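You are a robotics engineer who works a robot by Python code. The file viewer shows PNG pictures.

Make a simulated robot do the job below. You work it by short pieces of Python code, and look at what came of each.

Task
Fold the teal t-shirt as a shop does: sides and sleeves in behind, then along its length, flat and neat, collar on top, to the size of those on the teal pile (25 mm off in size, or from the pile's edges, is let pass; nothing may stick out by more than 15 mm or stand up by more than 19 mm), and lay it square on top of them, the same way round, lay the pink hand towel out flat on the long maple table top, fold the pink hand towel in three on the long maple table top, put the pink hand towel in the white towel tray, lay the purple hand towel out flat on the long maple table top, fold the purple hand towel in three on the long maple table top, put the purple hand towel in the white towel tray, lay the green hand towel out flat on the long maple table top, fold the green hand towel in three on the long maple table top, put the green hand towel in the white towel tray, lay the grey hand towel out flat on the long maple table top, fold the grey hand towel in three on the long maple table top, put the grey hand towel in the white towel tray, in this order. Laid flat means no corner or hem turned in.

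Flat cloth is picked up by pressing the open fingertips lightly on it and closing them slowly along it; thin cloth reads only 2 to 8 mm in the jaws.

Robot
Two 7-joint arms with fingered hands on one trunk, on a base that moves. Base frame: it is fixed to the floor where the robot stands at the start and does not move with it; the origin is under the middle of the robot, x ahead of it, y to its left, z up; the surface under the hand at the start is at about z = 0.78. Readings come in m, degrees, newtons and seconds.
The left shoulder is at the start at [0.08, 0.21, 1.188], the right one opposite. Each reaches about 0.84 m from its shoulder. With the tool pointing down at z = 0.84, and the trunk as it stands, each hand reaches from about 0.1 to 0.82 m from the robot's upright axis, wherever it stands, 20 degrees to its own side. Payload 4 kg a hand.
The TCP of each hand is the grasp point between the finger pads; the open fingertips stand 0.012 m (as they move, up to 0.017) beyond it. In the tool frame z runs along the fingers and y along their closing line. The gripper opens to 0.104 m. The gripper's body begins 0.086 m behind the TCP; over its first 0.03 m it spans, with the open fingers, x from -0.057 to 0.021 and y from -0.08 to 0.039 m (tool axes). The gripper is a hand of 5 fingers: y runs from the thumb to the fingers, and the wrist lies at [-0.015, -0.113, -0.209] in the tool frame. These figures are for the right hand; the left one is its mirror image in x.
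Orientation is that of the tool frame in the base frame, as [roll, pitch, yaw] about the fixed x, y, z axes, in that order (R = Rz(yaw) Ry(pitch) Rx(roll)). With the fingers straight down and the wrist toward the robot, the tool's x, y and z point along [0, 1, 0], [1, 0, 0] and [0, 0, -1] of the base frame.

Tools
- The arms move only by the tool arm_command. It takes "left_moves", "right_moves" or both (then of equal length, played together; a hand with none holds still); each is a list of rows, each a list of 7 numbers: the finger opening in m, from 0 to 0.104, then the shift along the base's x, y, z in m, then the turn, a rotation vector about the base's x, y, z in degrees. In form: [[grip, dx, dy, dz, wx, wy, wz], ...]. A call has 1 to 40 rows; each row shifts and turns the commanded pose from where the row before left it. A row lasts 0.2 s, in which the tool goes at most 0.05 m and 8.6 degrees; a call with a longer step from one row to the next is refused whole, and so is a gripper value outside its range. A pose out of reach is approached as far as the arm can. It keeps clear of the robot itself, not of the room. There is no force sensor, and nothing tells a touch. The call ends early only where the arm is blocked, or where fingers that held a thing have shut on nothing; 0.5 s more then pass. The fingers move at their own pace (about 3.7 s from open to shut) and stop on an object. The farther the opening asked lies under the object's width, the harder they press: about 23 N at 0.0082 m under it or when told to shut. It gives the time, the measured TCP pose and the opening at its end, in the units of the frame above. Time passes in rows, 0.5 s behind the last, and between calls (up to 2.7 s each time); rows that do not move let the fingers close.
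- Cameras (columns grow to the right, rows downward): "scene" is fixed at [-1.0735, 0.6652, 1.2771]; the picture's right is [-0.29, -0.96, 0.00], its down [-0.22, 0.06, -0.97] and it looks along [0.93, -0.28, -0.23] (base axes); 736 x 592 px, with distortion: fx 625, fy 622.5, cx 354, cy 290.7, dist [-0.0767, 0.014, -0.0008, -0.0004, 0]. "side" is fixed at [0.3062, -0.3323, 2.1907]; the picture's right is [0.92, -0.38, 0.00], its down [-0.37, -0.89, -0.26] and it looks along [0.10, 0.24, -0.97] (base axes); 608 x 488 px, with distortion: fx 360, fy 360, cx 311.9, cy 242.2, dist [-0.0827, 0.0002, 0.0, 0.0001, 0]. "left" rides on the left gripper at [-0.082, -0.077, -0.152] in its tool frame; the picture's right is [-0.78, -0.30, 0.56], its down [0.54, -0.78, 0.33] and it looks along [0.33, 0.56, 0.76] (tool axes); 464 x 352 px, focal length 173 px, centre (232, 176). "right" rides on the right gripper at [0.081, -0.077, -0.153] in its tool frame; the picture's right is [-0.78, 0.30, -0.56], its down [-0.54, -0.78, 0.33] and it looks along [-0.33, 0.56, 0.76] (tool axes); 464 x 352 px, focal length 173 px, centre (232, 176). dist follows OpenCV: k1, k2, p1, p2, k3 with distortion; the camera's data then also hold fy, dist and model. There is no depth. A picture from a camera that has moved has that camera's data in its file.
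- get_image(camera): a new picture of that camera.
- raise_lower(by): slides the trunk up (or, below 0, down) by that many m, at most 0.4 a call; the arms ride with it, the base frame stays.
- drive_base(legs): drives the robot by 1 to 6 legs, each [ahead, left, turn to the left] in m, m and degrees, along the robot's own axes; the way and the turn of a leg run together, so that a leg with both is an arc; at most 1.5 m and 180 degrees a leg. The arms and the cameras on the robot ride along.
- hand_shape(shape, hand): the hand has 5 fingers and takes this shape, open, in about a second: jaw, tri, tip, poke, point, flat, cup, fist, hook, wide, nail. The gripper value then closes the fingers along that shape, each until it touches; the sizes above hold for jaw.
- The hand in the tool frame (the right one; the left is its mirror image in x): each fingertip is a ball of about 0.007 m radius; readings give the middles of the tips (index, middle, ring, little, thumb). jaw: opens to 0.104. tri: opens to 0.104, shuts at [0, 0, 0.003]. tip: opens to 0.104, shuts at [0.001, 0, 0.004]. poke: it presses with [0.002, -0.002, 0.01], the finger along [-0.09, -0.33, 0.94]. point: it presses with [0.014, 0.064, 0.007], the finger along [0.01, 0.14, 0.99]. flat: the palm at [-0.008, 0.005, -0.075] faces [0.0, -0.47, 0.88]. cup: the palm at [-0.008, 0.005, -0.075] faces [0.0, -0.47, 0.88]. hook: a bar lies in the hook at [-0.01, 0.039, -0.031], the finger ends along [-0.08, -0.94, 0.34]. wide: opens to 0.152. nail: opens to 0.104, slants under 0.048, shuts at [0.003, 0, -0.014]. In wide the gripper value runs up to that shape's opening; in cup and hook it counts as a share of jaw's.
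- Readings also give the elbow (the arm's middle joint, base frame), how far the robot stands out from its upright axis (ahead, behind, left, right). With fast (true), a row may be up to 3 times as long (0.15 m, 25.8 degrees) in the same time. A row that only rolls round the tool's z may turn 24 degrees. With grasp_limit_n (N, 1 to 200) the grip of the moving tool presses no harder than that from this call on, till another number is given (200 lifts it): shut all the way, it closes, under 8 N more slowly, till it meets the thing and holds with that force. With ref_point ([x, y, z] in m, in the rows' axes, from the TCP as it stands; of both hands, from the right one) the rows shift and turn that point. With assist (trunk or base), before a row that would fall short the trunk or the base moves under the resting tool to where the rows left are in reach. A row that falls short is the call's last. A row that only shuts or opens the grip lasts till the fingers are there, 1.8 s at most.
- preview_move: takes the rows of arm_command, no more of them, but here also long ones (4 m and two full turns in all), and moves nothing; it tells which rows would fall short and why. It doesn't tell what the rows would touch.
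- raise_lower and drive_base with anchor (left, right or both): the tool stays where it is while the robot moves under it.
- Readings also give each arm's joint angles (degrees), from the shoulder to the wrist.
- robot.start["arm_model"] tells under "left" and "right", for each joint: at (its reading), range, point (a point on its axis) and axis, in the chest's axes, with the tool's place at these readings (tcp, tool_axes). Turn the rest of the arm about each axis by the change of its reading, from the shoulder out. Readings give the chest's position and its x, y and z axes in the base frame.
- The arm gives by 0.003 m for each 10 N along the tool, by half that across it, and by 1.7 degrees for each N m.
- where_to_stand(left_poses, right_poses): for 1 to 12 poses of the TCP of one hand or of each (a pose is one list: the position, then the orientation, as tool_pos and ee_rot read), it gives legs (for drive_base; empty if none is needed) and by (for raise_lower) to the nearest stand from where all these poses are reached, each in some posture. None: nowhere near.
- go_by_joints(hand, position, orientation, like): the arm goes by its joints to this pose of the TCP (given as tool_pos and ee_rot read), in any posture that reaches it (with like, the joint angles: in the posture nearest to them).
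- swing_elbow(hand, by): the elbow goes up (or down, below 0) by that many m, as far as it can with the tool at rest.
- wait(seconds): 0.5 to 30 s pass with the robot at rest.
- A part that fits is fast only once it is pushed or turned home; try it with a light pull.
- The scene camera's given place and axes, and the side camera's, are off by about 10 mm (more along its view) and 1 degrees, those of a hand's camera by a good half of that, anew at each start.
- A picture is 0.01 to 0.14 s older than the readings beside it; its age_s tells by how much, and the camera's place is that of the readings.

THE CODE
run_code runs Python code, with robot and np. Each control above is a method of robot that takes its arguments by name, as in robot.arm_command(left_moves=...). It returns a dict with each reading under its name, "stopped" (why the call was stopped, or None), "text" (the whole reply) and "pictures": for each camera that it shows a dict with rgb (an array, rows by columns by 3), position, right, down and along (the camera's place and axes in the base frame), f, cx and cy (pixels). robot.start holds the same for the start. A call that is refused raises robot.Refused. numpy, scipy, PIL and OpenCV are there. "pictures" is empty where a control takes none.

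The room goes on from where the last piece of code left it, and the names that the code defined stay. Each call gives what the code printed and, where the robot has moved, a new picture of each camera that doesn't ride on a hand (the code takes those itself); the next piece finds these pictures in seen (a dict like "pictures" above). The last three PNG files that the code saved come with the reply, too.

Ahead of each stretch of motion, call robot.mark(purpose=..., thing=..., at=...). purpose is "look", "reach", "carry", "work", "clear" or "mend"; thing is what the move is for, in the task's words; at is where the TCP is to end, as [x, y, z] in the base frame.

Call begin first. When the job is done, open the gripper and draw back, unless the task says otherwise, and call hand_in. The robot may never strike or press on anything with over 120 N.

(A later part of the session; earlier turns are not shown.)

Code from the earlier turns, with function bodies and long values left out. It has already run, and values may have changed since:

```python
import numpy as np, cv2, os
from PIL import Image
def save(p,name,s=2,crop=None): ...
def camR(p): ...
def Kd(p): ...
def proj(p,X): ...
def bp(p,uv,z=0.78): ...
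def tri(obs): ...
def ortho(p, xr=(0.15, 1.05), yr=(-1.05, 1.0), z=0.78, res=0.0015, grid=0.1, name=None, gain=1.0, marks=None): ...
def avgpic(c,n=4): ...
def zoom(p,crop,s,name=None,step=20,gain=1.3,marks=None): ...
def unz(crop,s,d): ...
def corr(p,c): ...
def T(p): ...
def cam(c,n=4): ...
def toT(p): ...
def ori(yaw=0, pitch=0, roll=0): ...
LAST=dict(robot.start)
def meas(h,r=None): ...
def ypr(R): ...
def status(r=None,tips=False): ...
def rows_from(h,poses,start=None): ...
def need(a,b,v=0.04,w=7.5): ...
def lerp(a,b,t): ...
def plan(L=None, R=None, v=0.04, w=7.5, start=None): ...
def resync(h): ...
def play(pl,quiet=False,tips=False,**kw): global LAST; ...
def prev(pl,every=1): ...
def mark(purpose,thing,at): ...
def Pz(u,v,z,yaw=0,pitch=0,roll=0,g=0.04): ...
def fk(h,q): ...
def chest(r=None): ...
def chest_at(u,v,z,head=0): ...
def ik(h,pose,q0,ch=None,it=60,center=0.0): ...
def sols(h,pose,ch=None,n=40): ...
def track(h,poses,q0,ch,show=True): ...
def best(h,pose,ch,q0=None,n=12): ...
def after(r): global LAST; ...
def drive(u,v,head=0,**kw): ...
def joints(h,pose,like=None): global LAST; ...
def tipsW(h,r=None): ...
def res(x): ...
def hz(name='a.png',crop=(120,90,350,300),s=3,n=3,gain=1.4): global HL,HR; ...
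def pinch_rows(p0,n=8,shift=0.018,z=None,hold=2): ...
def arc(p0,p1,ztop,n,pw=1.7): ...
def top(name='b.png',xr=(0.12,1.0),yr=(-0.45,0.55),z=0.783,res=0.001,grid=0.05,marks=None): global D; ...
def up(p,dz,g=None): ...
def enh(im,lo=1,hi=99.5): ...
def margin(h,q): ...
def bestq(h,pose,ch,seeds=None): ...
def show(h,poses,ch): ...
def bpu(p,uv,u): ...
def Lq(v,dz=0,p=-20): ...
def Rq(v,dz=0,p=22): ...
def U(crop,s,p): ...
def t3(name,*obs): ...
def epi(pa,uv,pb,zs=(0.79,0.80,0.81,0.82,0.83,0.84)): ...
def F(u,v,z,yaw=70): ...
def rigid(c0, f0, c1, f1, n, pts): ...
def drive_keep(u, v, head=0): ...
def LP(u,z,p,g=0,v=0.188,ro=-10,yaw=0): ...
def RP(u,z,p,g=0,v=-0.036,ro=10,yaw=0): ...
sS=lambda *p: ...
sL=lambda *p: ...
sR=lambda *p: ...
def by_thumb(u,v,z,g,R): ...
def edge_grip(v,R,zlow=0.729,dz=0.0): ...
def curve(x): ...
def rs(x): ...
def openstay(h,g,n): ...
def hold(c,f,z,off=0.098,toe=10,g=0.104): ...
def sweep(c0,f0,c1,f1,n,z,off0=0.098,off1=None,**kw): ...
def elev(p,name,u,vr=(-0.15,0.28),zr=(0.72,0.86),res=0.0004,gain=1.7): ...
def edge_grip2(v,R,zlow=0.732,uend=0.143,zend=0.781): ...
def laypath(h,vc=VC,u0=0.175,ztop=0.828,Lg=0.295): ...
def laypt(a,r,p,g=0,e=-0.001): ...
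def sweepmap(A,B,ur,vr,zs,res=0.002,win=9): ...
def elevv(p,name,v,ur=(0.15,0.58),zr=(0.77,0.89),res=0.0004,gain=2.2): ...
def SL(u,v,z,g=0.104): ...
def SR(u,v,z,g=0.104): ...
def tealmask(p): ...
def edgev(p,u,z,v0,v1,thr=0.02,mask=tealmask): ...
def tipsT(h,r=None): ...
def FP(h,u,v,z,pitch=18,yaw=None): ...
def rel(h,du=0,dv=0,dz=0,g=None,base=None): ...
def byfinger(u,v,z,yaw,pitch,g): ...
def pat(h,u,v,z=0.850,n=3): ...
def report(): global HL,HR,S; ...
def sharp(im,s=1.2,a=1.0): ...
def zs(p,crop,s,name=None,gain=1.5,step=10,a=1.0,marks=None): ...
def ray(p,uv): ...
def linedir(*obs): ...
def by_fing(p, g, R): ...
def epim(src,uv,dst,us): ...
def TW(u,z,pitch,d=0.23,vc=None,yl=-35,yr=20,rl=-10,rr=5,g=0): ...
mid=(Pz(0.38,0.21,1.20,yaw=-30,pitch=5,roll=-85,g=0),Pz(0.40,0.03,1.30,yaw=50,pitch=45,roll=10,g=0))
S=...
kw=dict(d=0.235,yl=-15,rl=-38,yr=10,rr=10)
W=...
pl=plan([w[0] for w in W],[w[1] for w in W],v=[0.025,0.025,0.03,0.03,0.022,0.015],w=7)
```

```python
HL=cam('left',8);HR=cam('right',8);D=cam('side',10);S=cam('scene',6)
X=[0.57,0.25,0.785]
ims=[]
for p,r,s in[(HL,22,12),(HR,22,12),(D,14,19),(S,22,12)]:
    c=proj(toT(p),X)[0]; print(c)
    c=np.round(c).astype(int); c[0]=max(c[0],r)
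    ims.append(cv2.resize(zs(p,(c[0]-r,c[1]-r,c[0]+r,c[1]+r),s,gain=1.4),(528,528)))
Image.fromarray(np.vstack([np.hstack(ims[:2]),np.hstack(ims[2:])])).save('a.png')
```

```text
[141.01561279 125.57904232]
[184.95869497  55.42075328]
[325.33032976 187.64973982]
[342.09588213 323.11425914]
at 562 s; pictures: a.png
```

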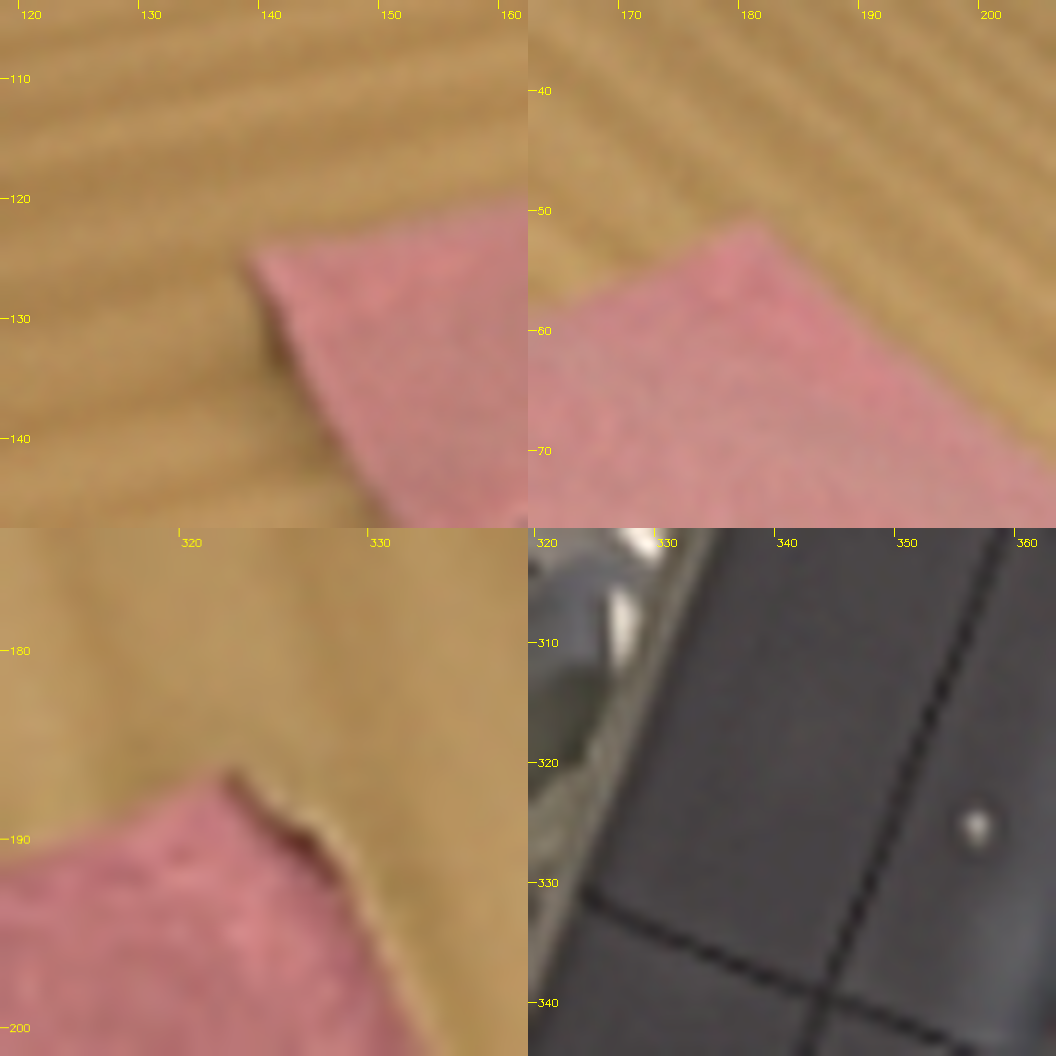

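```python
t3('c',(HL,(139,124.5)),(HR,(181,50.5)),(D,(322.5,186.5)))
mark('mend','pink hand towel',(0.195,0.207,0.816))
w=TW(0.195,0.816,12,**kw)
play(plan([w[0]],[w[1]],v=0.02))
def corner(X,name='a.png',cams=('left','right','side','scene'),n=6):
    global HL,HR,D,S
    HL=cam('left',n);HR=cam('right',n);D=cam('side',n);S=cam('scene',n)
    ims=[]
    for p,r,s in[(HL,22,12),(HR,22,12),(D,14,19),(S,22,12)]:
        c=np.round(proj(toT(p),X)[0]).astype(int); hh,ww=np.asarray(p['rgb']).shape[:2]
        c[0]=np.clip(c[0],r,ww-r);c[1]=np.clip(c[1],r,hh-r)
        ims.append(cv2.resize(zs(p,(c[0]-r,c[1]-r,c[0]+r,c[1]+r),s,gain=1.4),(528,528)))
    Image.fromarray(np.vstack([np.hstack(ims[:2]),np.hstack(ims[2:])])).save(name)
corner([0.545,0.25,0.785])
top('b.png',(0.1,0.75),(-0.2,0.4),0.785,0.0008,0.05)
```

```text
c [0.558 0.255 0.794] [[-0.7, 0.0], [0.6, 0.3], [-0.2, 0.1]]
left pos [0.1949 0.2069 0.8174] err mm [-0.1 -0.6  1.4] ypr [-15.3  12.2 -38.3] w 0.0 q [106, 34, -120, 104, 77, -41, -14] elb [-0.19  0.47  0.95]
right pos [ 0.1938 -0.0286  0.8159] err mm [-1.2 -1.1 -0.1] ypr [10.1 12.2 10.1] w 0.0 q [95, 45, -132, 121, 3, -44, 51] elb [-0.15 -0.33  0.99]
t 563.1 base [-0.1957, 0.1098, -2.9] chest z 1.1897 stopped None
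at 563 s; pictures: scene, side, a.png, b.png
```

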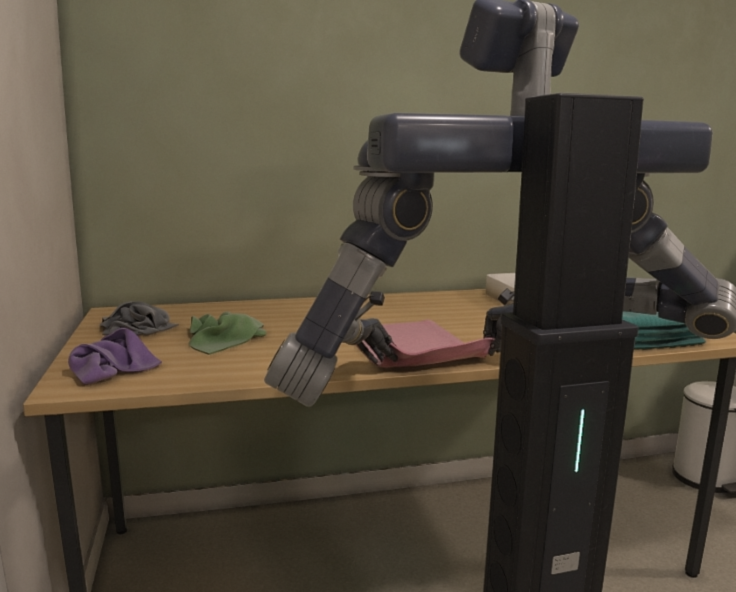

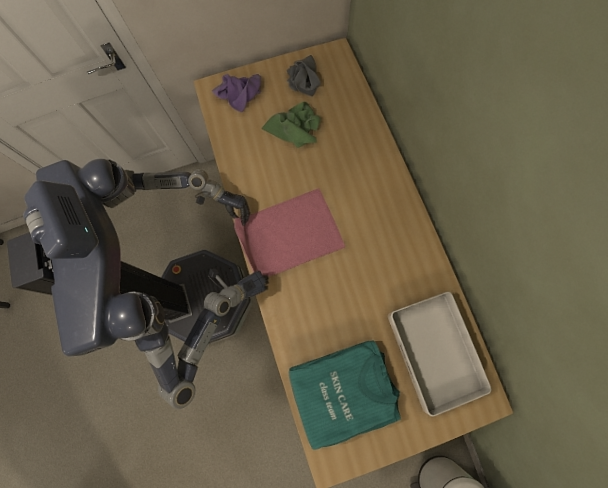

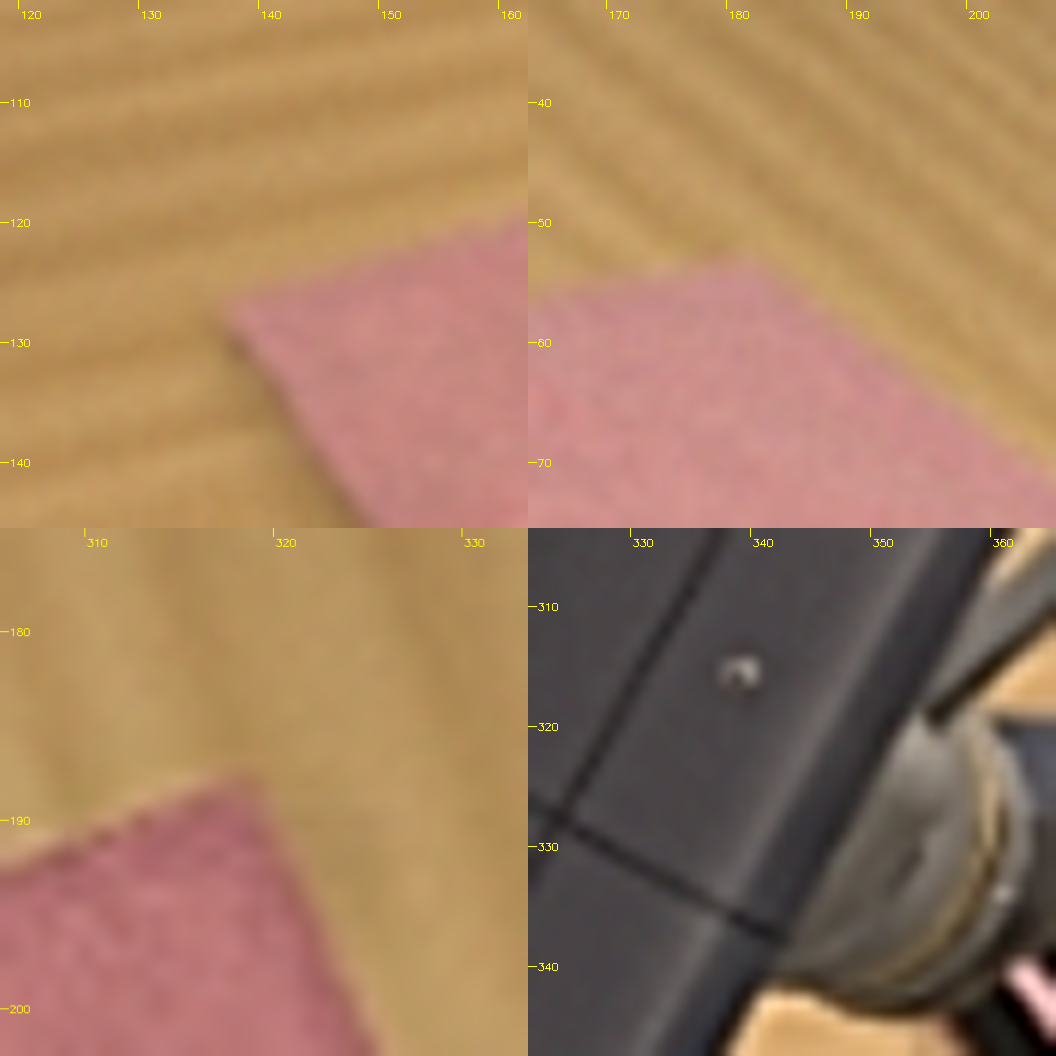

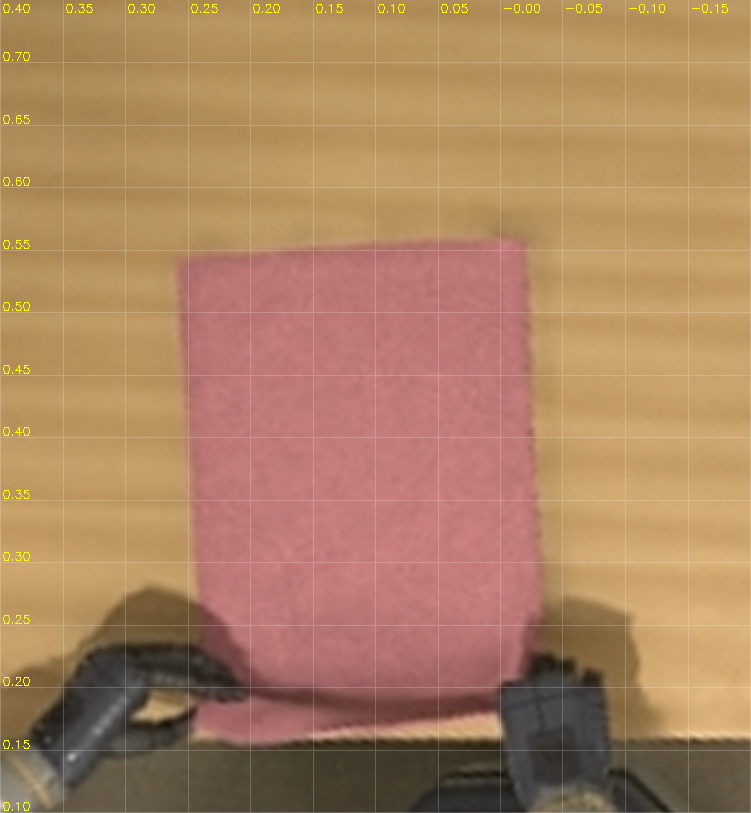

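```python
mark('clear','pink hand towel',(0.30,0.25,0.92))
L=[rel('left',-0.004,0.004,0,0.02),rel('left',-0.012,0.02,0,0.045),rel('left',-0.015,0.06,0.004,0.045),Pz(0.22,0.28,0.88,yaw=-10,pitch=8,roll=-20,g=0.04),Pz(0.34,0.25,0.92,yaw=0,pitch=5,g=0.04)]
Rr=[rel('right',-0.004,-0.002,0,0.02),rel('right',-0.014,-0.012,0,0.045),rel('right',-0.018,-0.045,0.004,0.045),Pz(0.22,-0.07,0.88,yaw=5,pitch=8,roll=5,g=0.04),Pz(0.34,-0.04,0.92,yaw=0,pitch=5,g=0.04)]
pl=plan(L,Rr,v=[0.002,0.006,0.015,0.03,0.04])
if 'every row' in prev(pl)['text']:
    play(pl)
    hz('a.png',crop=(100,40,400,352),s=2.3)
    top('b.png',(0.08,0.70),(-0.2,0.4),0.785,0.0008,0.05)
```

```text
16 rows, every 1 : every row is in reach
left fingertips at the last pose, as now bent (base frame): [[0.36, 0.22, 0.916], [0.36, 0.237, 0.915], [0.358, 0.254, 0.921], [0.36, 0.27, 0.933], [0.349, 0.228, 0.916]]
right fingertips at the last pose, as now bent (base frame): [[0.342, -0.057, 0.915], [0.339, -0.076, 0.916], [0.335, -0.089, 0.919], [0.333, -0.104, 0.933], [0.329, -0.063, 0.915]]
left pos [0.3416 0.2497 0.921 ] err mm [ 1.6 -0.3  1. ] ypr [ 0.1  5.  -0.4] w 0.0406 q [44, 68, -87, 103, 34, -74, 59] elb [0.05 0.52 1.08]
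right pos [ 0.3399 -0.0409  0.9195] err mm [-0.1 -0.9 -0.5] ypr [ 0.2  4.9 -0. ] w 0.0409 q [45, 69, -89, 104, 33, -74, 61] elb [ 0.06 -0.32  1.08]
t 566.9 base [-0.1957, 0.1099, -2.9] chest z 1.1899 stopped None
at 567 s; pictures: scene, side, a.png, b.png
```

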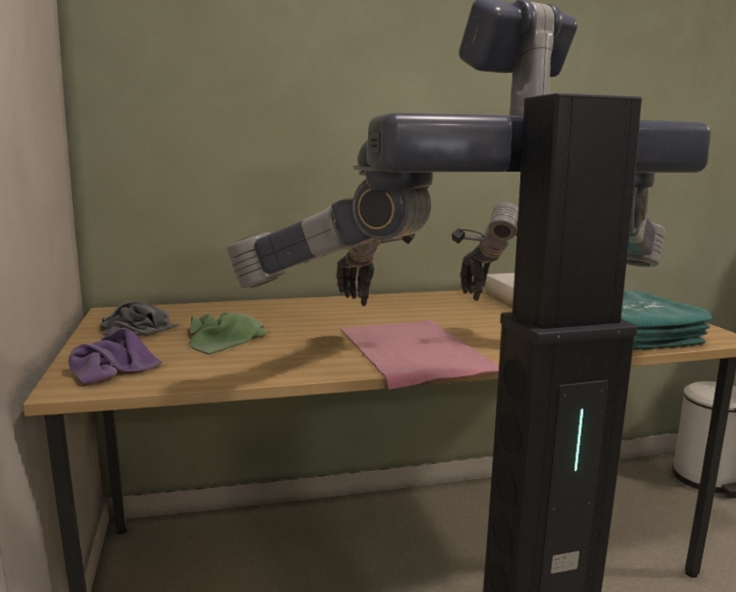

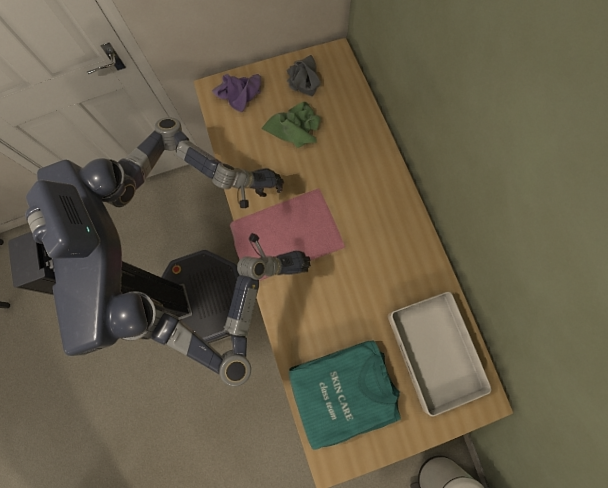

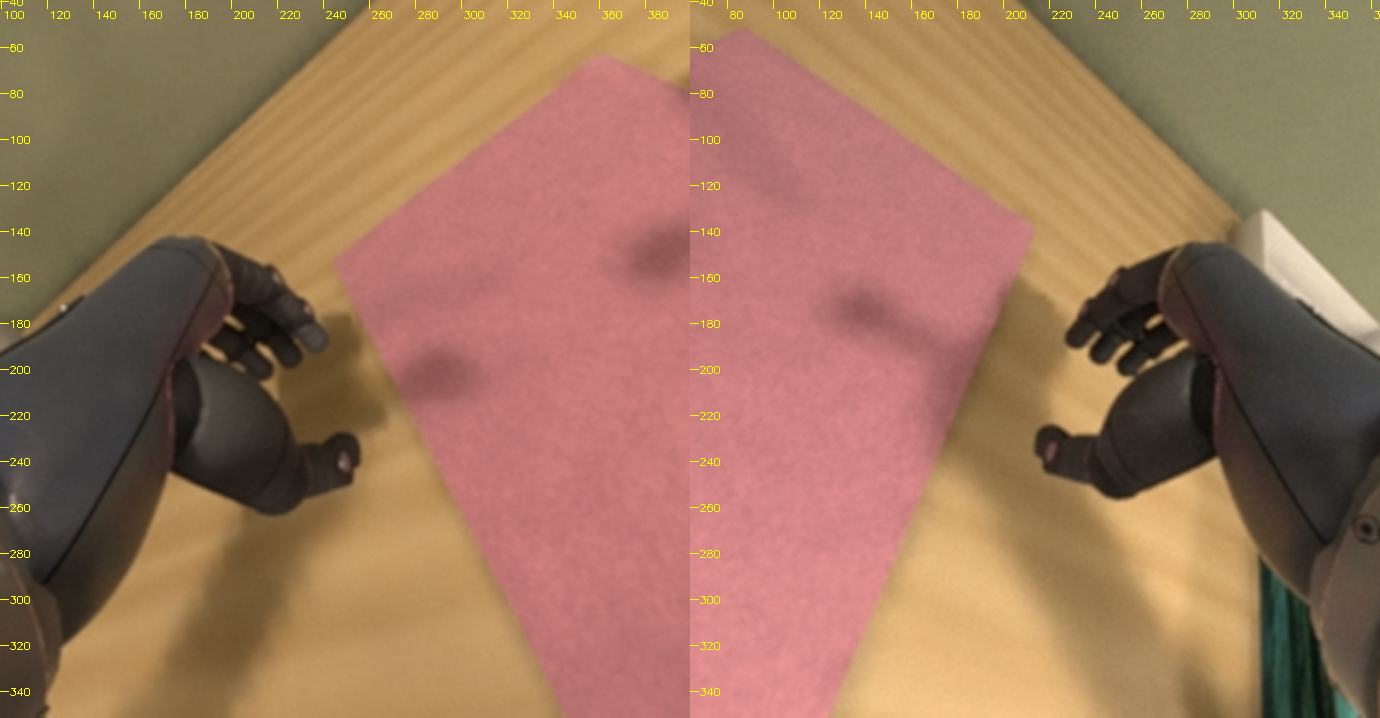

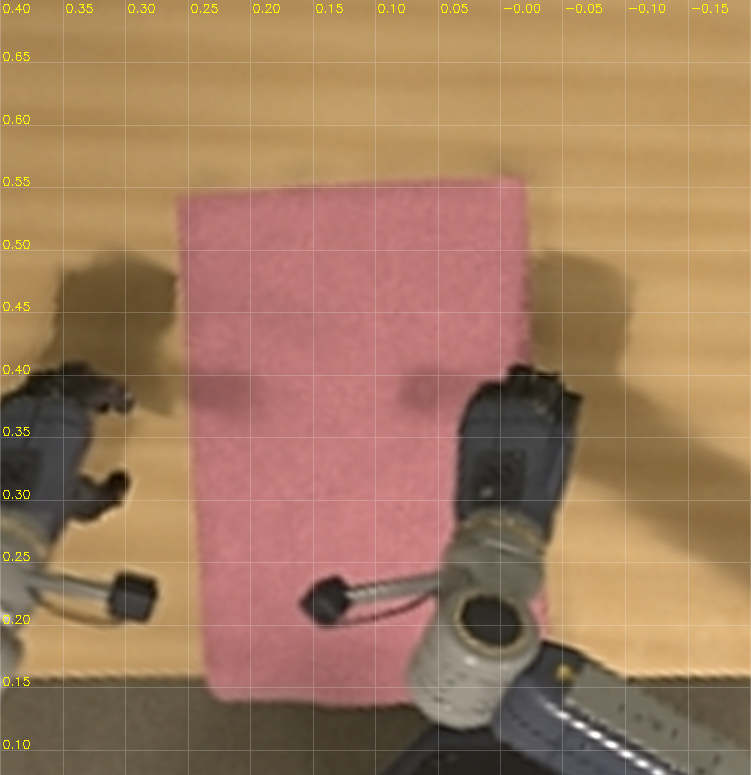

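```python
for nm,a,b in[('FL',(245,153.5),(88,52)),('FR',(361,62),(214.5,139.5))]:
    t3(nm,(HL,a),(HR,b)); print(np.round(T(bp(HL,a,0.784)),3),np.round(T(bp(HR,b,0.784)),3))
mark('work','pink hand towel',(0.505,0.225,0.792))
drive(-0.125,0.115)
L=[Pz(0.50,0.222,0.83,yaw=-3,pitch=2,g=0.04),Pz(0.503,0.222,0.80,yaw=-3,pitch=2,g=0.04),Pz(0.503,0.222,0.7915,yaw=-3,pitch=2,g=0.04)]
Rr=[Pz(0.513,0.012,0.83,yaw=10,pitch=2,g=0.04),Pz(0.516,0.012,0.80,yaw=10,pitch=2,g=0.04),Pz(0.516,0.012,0.7915,yaw=10,pitch=2,g=0.04)]
pl=plan(L,Rr,v=[0.035,0.015,0.005])
if 'every row' in prev(pl)['text']:
    play(pl,tips=True)
    hz('a.png',crop=(170,130,330,280),s=4)
```

```text
FL [0.55  0.264 0.773] [[-0.2, -0.4], [-0.3, 0.5]]
[[0.538 0.26  0.784]] [[0.54  0.256 0.784]]
FR [ 0.569 -0.021  0.774] [[0.1, 0.1], [0.1, -0.1]]
[[ 0.558 -0.014  0.784]] [[ 0.557 -0.019  0.784]]
left pos [0.4203 0.2628 0.9211] err mm [0. 0. 0.] ypr [-0.8  5.  -0.2] w 0.0406 q [44, 68, -87, 103, 34, -74, 58] elb [0.14 0.54 1.08]
right pos [ 0.4155 -0.0285  0.9197] err mm [0. 0. 0.] ypr [-0.4  5.1  0.1] w 0.0409 q [46, 69, -89, 104, 33, -74, 61] elb [ 0.14 -0.3   1.08]
t 568.6 base [-0.1185, 0.1254, -3.6] chest z 1.19 stopped None
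base T [-0.126  0.118  0.   ]
9 rows, every 1 : every row is in reach
left fingertips at the last pose, as now bent (base frame): [[0.542, 0.179, 0.788], [0.544, 0.196, 0.788], [0.547, 0.213, 0.792], [0.55, 0.228, 0.804], [0.488, 0.192, 0.787]]
right fingertips at the last pose, as now bent (base frame): [[0.543, -0.012, 0.788], [0.544, -0.029, 0.788], [0.547, -0.046, 0.791], [0.549, -0.061, 0.804], [0.489, -0.024, 0.787]]
left pos [0.5031 0.2216 0.7945] err mm [ 0.1 -0.4  3. ] ypr [-3.   2.1 -0.1] w 0.0409 q [26, 61, -89, 68, 31, -53, 54] elb [0.18 0.46 1.04]
   tips [[-0.0064, 0.0271, 0.004], [0.0106, 0.0272, 0.0046], [0.0276, 0.0281, 0.0], [0.0427, 0.0301, -0.0124], [0.0005, -0.0284, 0.0025]] low z [0.7845 0.7839 0.7885 0.8009 0.784 ]
right pos [0.5166 0.0122 0.7947] err mm [0.6 0.2 3.2] ypr [ 9.9  2.1 -0. ] w 0.0413 q [27, 63, -91, 64, 39, -46, 44] elb [ 0.19 -0.23  1.05]
   tips [[0.0067, 0.0261, 0.0037], [-0.0108, 0.0267, 0.0041], [-0.0282, 0.0285, 0.0009], [-0.0433, 0.0287, -0.012], [-0.0003, -0.0281, 0.0034]] low z [0.785  0.7846 0.7878 0.8007 0.7833]
t 570.9 base [-0.1186, 0.1254, -3.6] chest z 1.1899 stopped None
at 571 s; pictures: scene, side, a.png
```

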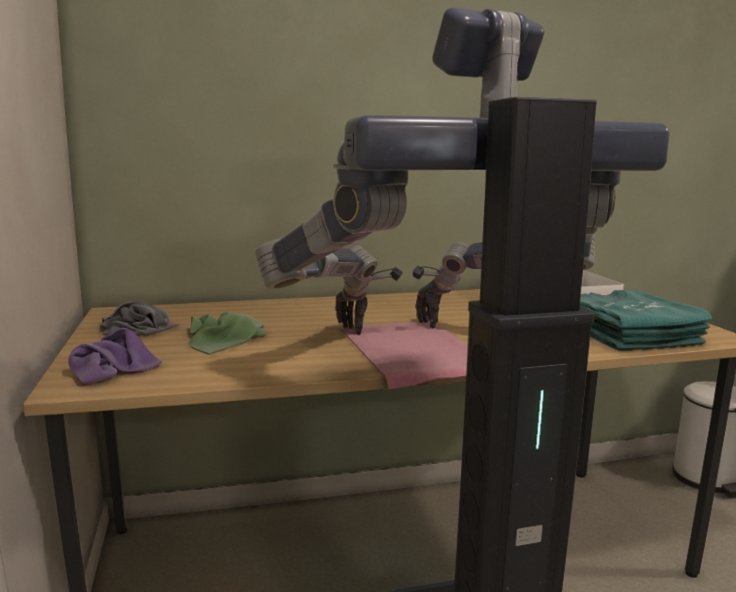

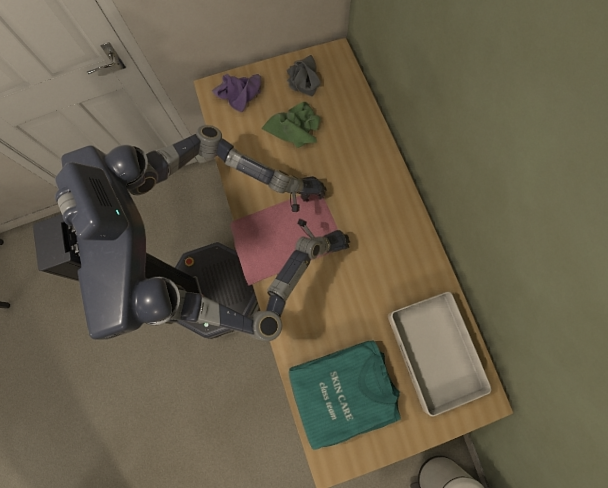

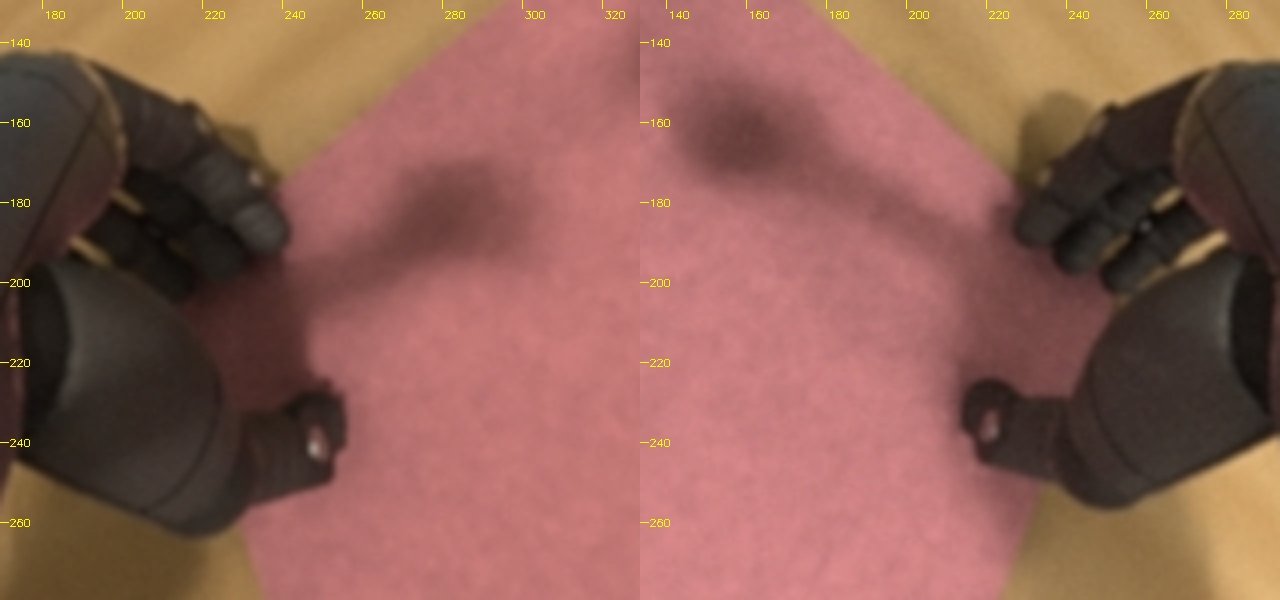

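```python
mark('work','pink hand towel',(0.565,0.222,0.793))
L=[Pz(0.567,0.218,0.7928,yaw=-5,pitch=2,g=0.04),Pz(0.567,0.218,0.81,yaw=-5,pitch=2,g=0.04),Pz(0.57,0.218,0.85,yaw=-5,pitch=2,g=0.04)]
Rr=[Pz(0.570,0.008,0.7928,yaw=8,pitch=2,g=0.04),Pz(0.57,0.008,0.81,yaw=8,pitch=2,g=0.04),Pz(0.573,0.008,0.85,yaw=8,pitch=2,g=0.04)]
pl=plan(L,Rr,v=[0.012,0.01,0.025])
if 'every row' in prev(pl)['text']:
    play(pl)
    hz('a.png',crop=(170,60,420,352),s=2.6)
    top('b.png',(0.12,0.72),(-0.2,0.4),0.785,0.0008,0.05)
    S=cam('scene',4); zs(S,(320,300,480,400),7,'c.png',gain=1.4)
```

```text
10 rows, every 1 : every row is in reach
left fingertips at the last pose, as now bent (base frame): [[0.609, 0.17, 0.847], [0.611, 0.187, 0.847], [0.615, 0.204, 0.851], [0.618, 0.218, 0.863], [0.555, 0.185, 0.846]]
right fingertips at the last pose, as now bent (base frame): [[0.599, -0.021, 0.847], [0.601, -0.038, 0.847], [0.603, -0.054, 0.85], [0.604, -0.069, 0.863], [0.545, -0.031, 0.846]]
left pos [0.5703 0.2173 0.8491] err mm [ 0.3 -0.7 -0.9] ypr [-4.9  2.1  0. ] w 0.0399 q [17, 70, -83, 53, 45, -51, 41] elb [0.21 0.43 1.08]
right pos [0.5733 0.0079 0.8496] err mm [ 0.3 -0.1 -0.4] ypr [ 8.1  1.9 -0.1] w 0.0406 q [20, 71, -85, 53, 50, -48, 35] elb [ 0.22 -0.2   1.09]
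t 573.9 base [-0.1186, 0.1254, -3.6] chest z 1.1891 stopped None
at 574 s; pictures: scene, side, a.png, b.png, c.png
```

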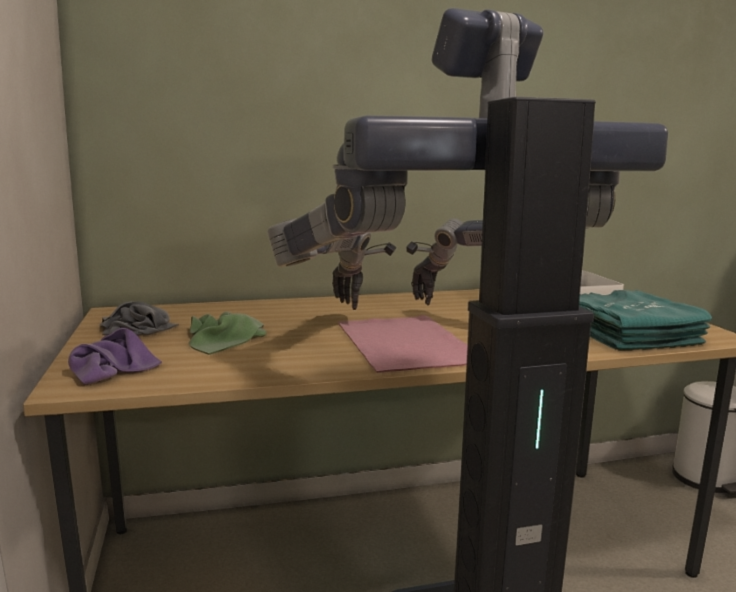

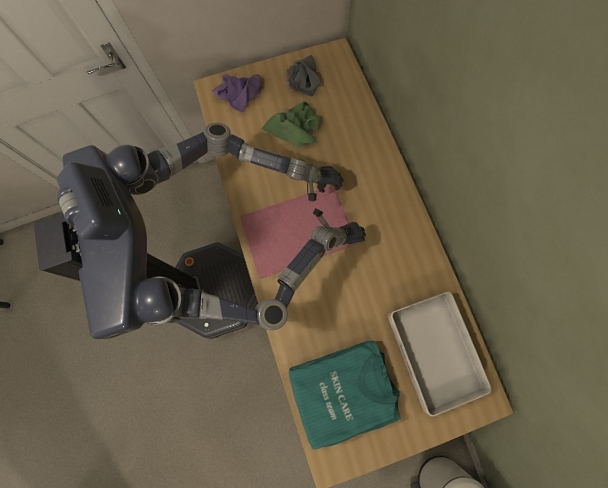

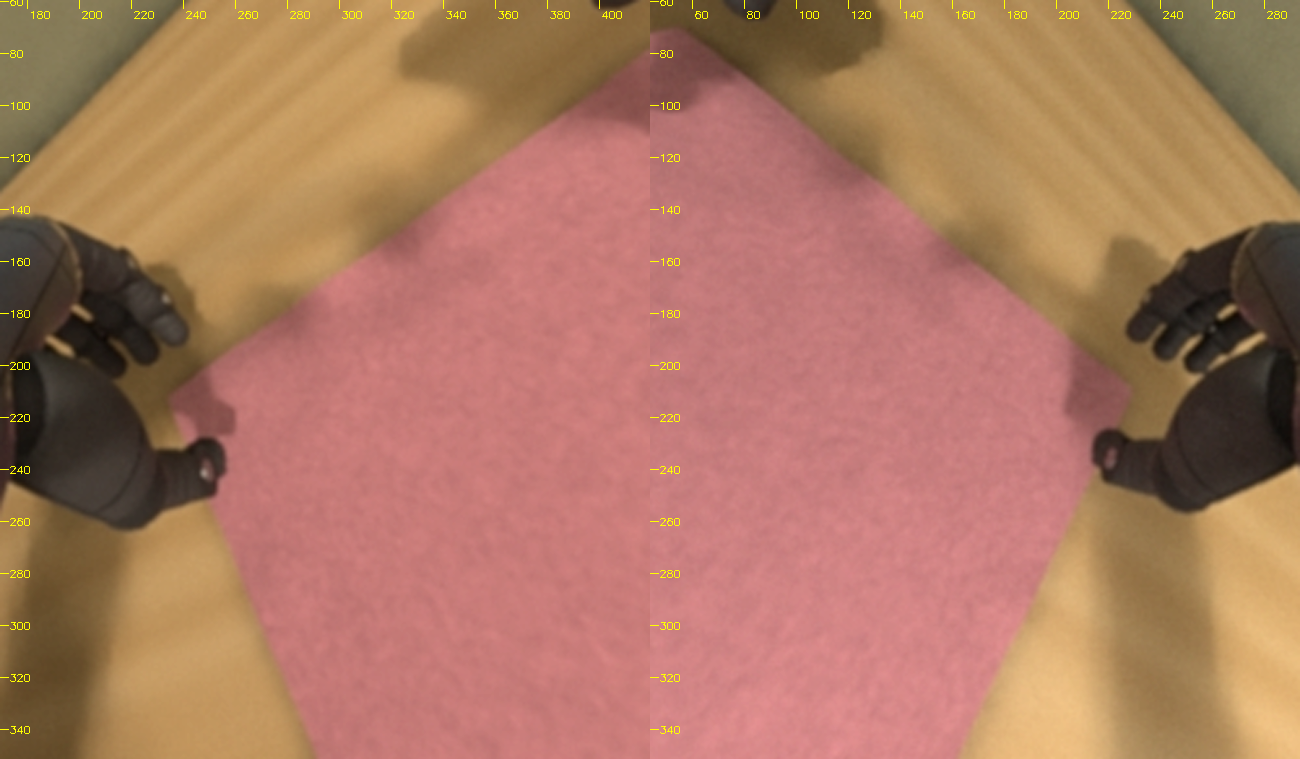

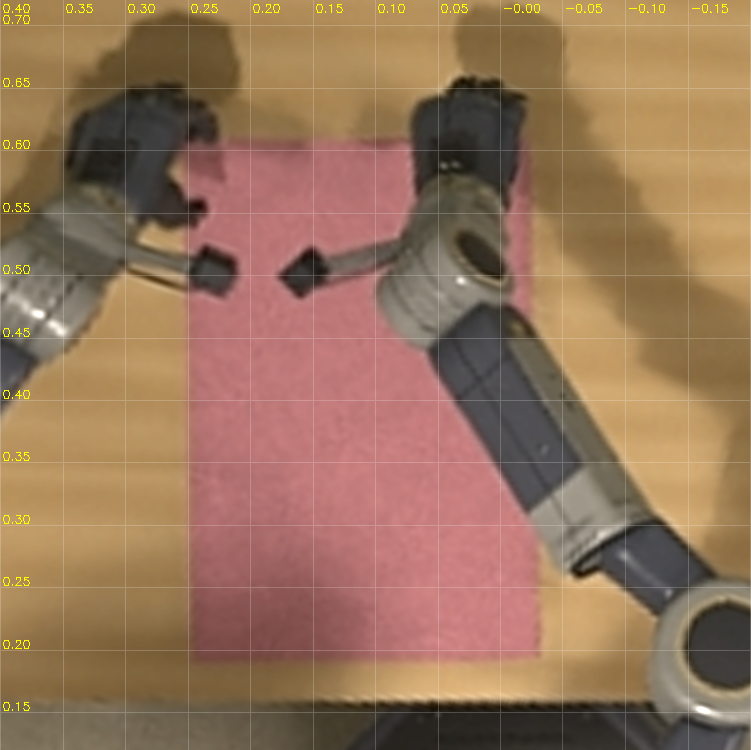

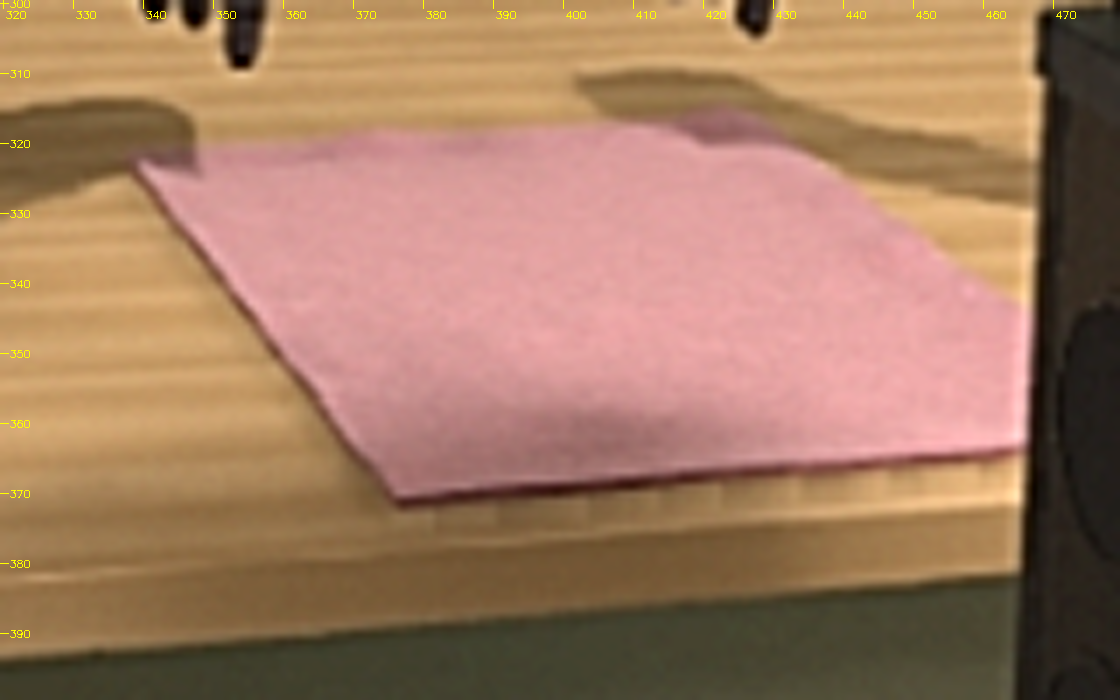

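```python
print(np.round(T(bp(HL,(234.5,213),0.784)),3),np.round(T(bp(HR,(229.5,209),0.784)),3))
mark('reach','pink hand towel',(0.582,0.222,0.793))
PL=Pz(0.583,0.221,0.7925,yaw=-3,pitch=2,g=0.04); PR=Pz(0.583,0.003,0.7925,yaw=3,pitch=2,g=0.04)
pl=plan([up(PL,0.012),PL],[up(PR,0.012),PR],v=[0.02,0.006])
pl['left']+=pinch_rows(PL,n=8,shift=-0.018,hold=3); pl['right']+=pinch_rows(PR,n=8,shift=-0.018,hold=3)
if 'every row' in prev(pl)['text']:
    play(pl)
    hz('a.png',crop=(190,140,330,280),s=5)
```

```text
[[0.604 0.255 0.784]] [[ 0.609 -0.021  0.784]]
16 rows, every 1 : every row is in reach
left fingertips at the last pose, as now bent (base frame): [[0.605, 0.176, 0.789], [0.606, 0.193, 0.789], [0.609, 0.209, 0.793], [0.613, 0.224, 0.805], [0.551, 0.188, 0.788]]
right fingertips at the last pose, as now bent (base frame): [[0.592, -0.029, 0.789], [0.592, -0.046, 0.789], [0.592, -0.063, 0.792], [0.593, -0.078, 0.805], [0.537, -0.034, 0.788]]
left pos [0.565  0.2196 0.7938] err mm [-0.1 -2.3  1.3] ypr [-3.3  2.  -0.3] w 0.0066 q [16, 65, -84, 48, 41, -45, 44] elb [0.21 0.42 1.06]
right pos [0.5655 0.0017 0.7942] err mm [ 0.5 -0.3  1.7] ypr [ 3.   2.1 -0.1] w 0.0088 q [18, 66, -88, 49, 42, -44, 44] elb [ 0.21 -0.2   1.07]
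t 577.6 base [-0.1186, 0.1254, -3.6] chest z 1.1896 stopped None
at 578 s; pictures: scene, side, a.png
```

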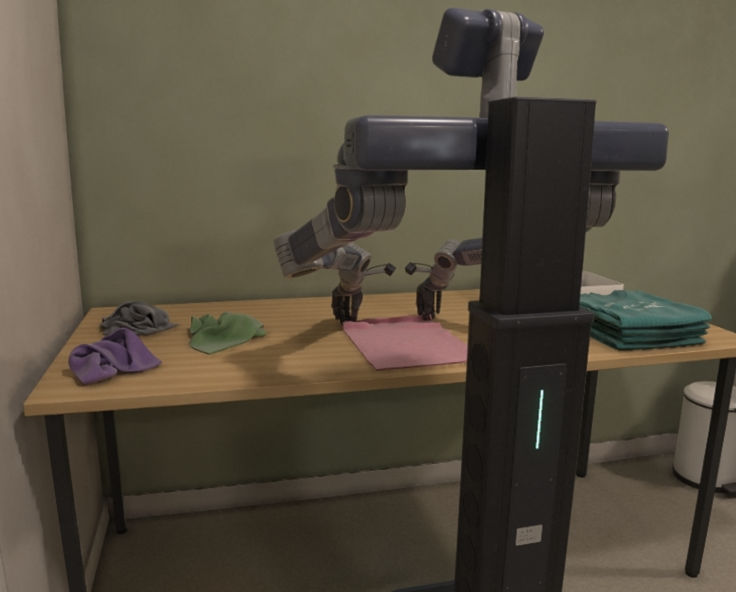

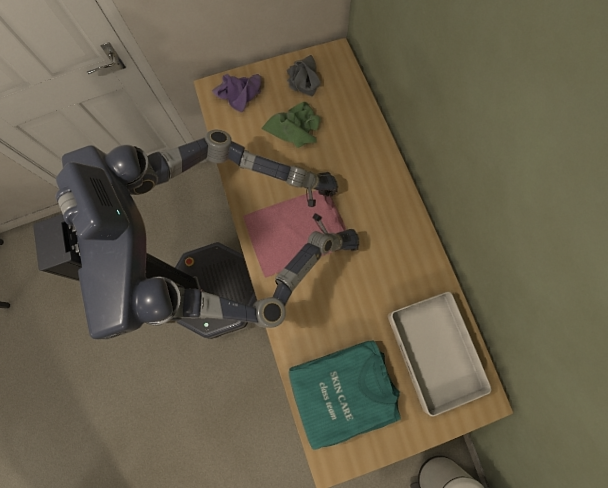

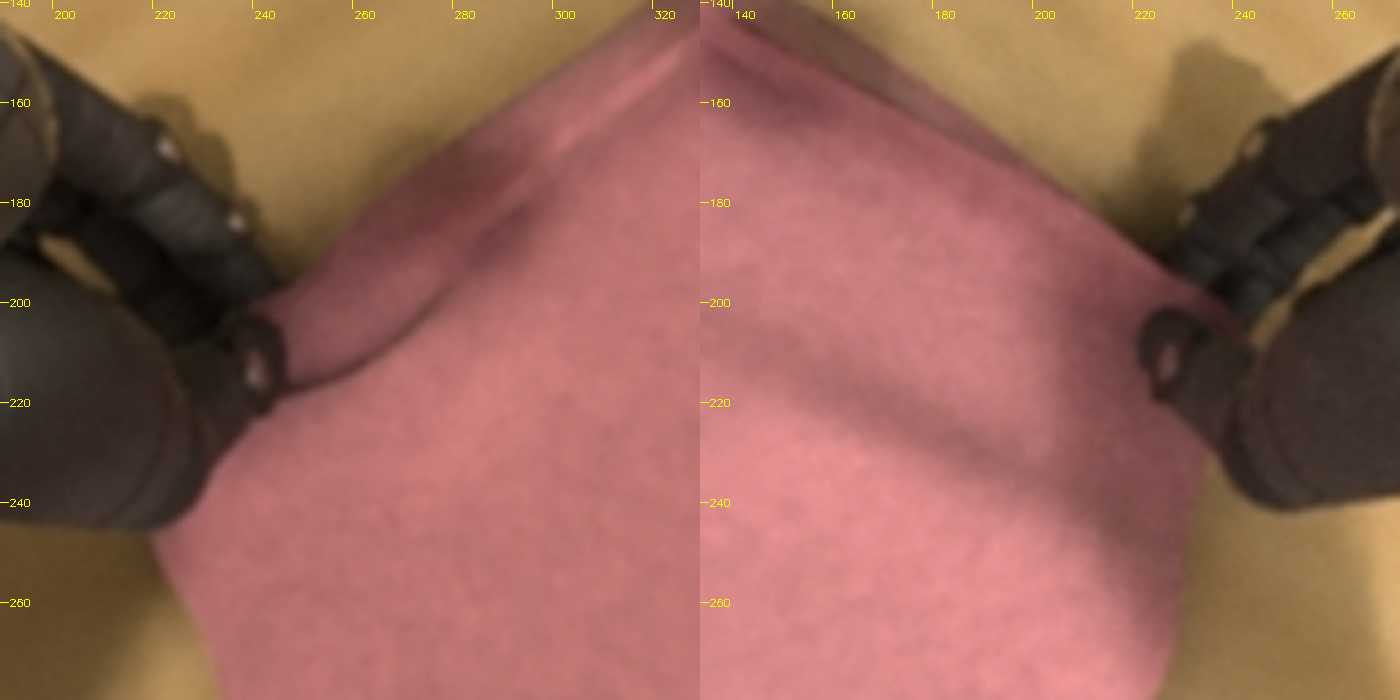

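```python
mark('work','pink hand towel',(0.40,0.222,0.805))
def HP(u,z,pitch,vl=0.221,vr=0.003,g=0,y=3): return Pz(u,vl,z,yaw=-y,pitch=pitch,g=g),Pz(u,vr,z,yaw=y,pitch=pitch,g=g)
W=[HP(0.555,0.82,4),HP(0.525,0.85,8),HP(0.485,0.862,14)]
play(plan([w[0] for w in W],[w[1] for w in W],v=0.018))
hz('a.png',crop=(170,100,400,352),s=3)
top('b.png',(0.12,0.72),(-0.2,0.4),0.785,0.0008,0.05)
S=cam('scene',4); zs(S,(320,270,480,400),7,'c.png',gain=1.4)
```

```text
left pos [0.4851 0.22   0.8615] err mm [ 0.1 -1.  -0.5] ypr [-3.  14.  -0.1] w 0.0059 q [35, 60, -91, 87, 16, -58, 65] elb [0.16 0.49 1.04]
right pos [0.4856 0.0027 0.8615] err mm [ 0.6 -0.3 -0.5] ypr [ 2.9 14.   0.1] w 0.007 q [38, 62, -93, 88, 17, -57, 64] elb [ 0.15 -0.27  1.05]
t 579.8 base [-0.1186, 0.1254, -3.6] chest z 1.1901 stopped None
at 580 s; pictures: scene, side, a.png, b.png, c.png
```

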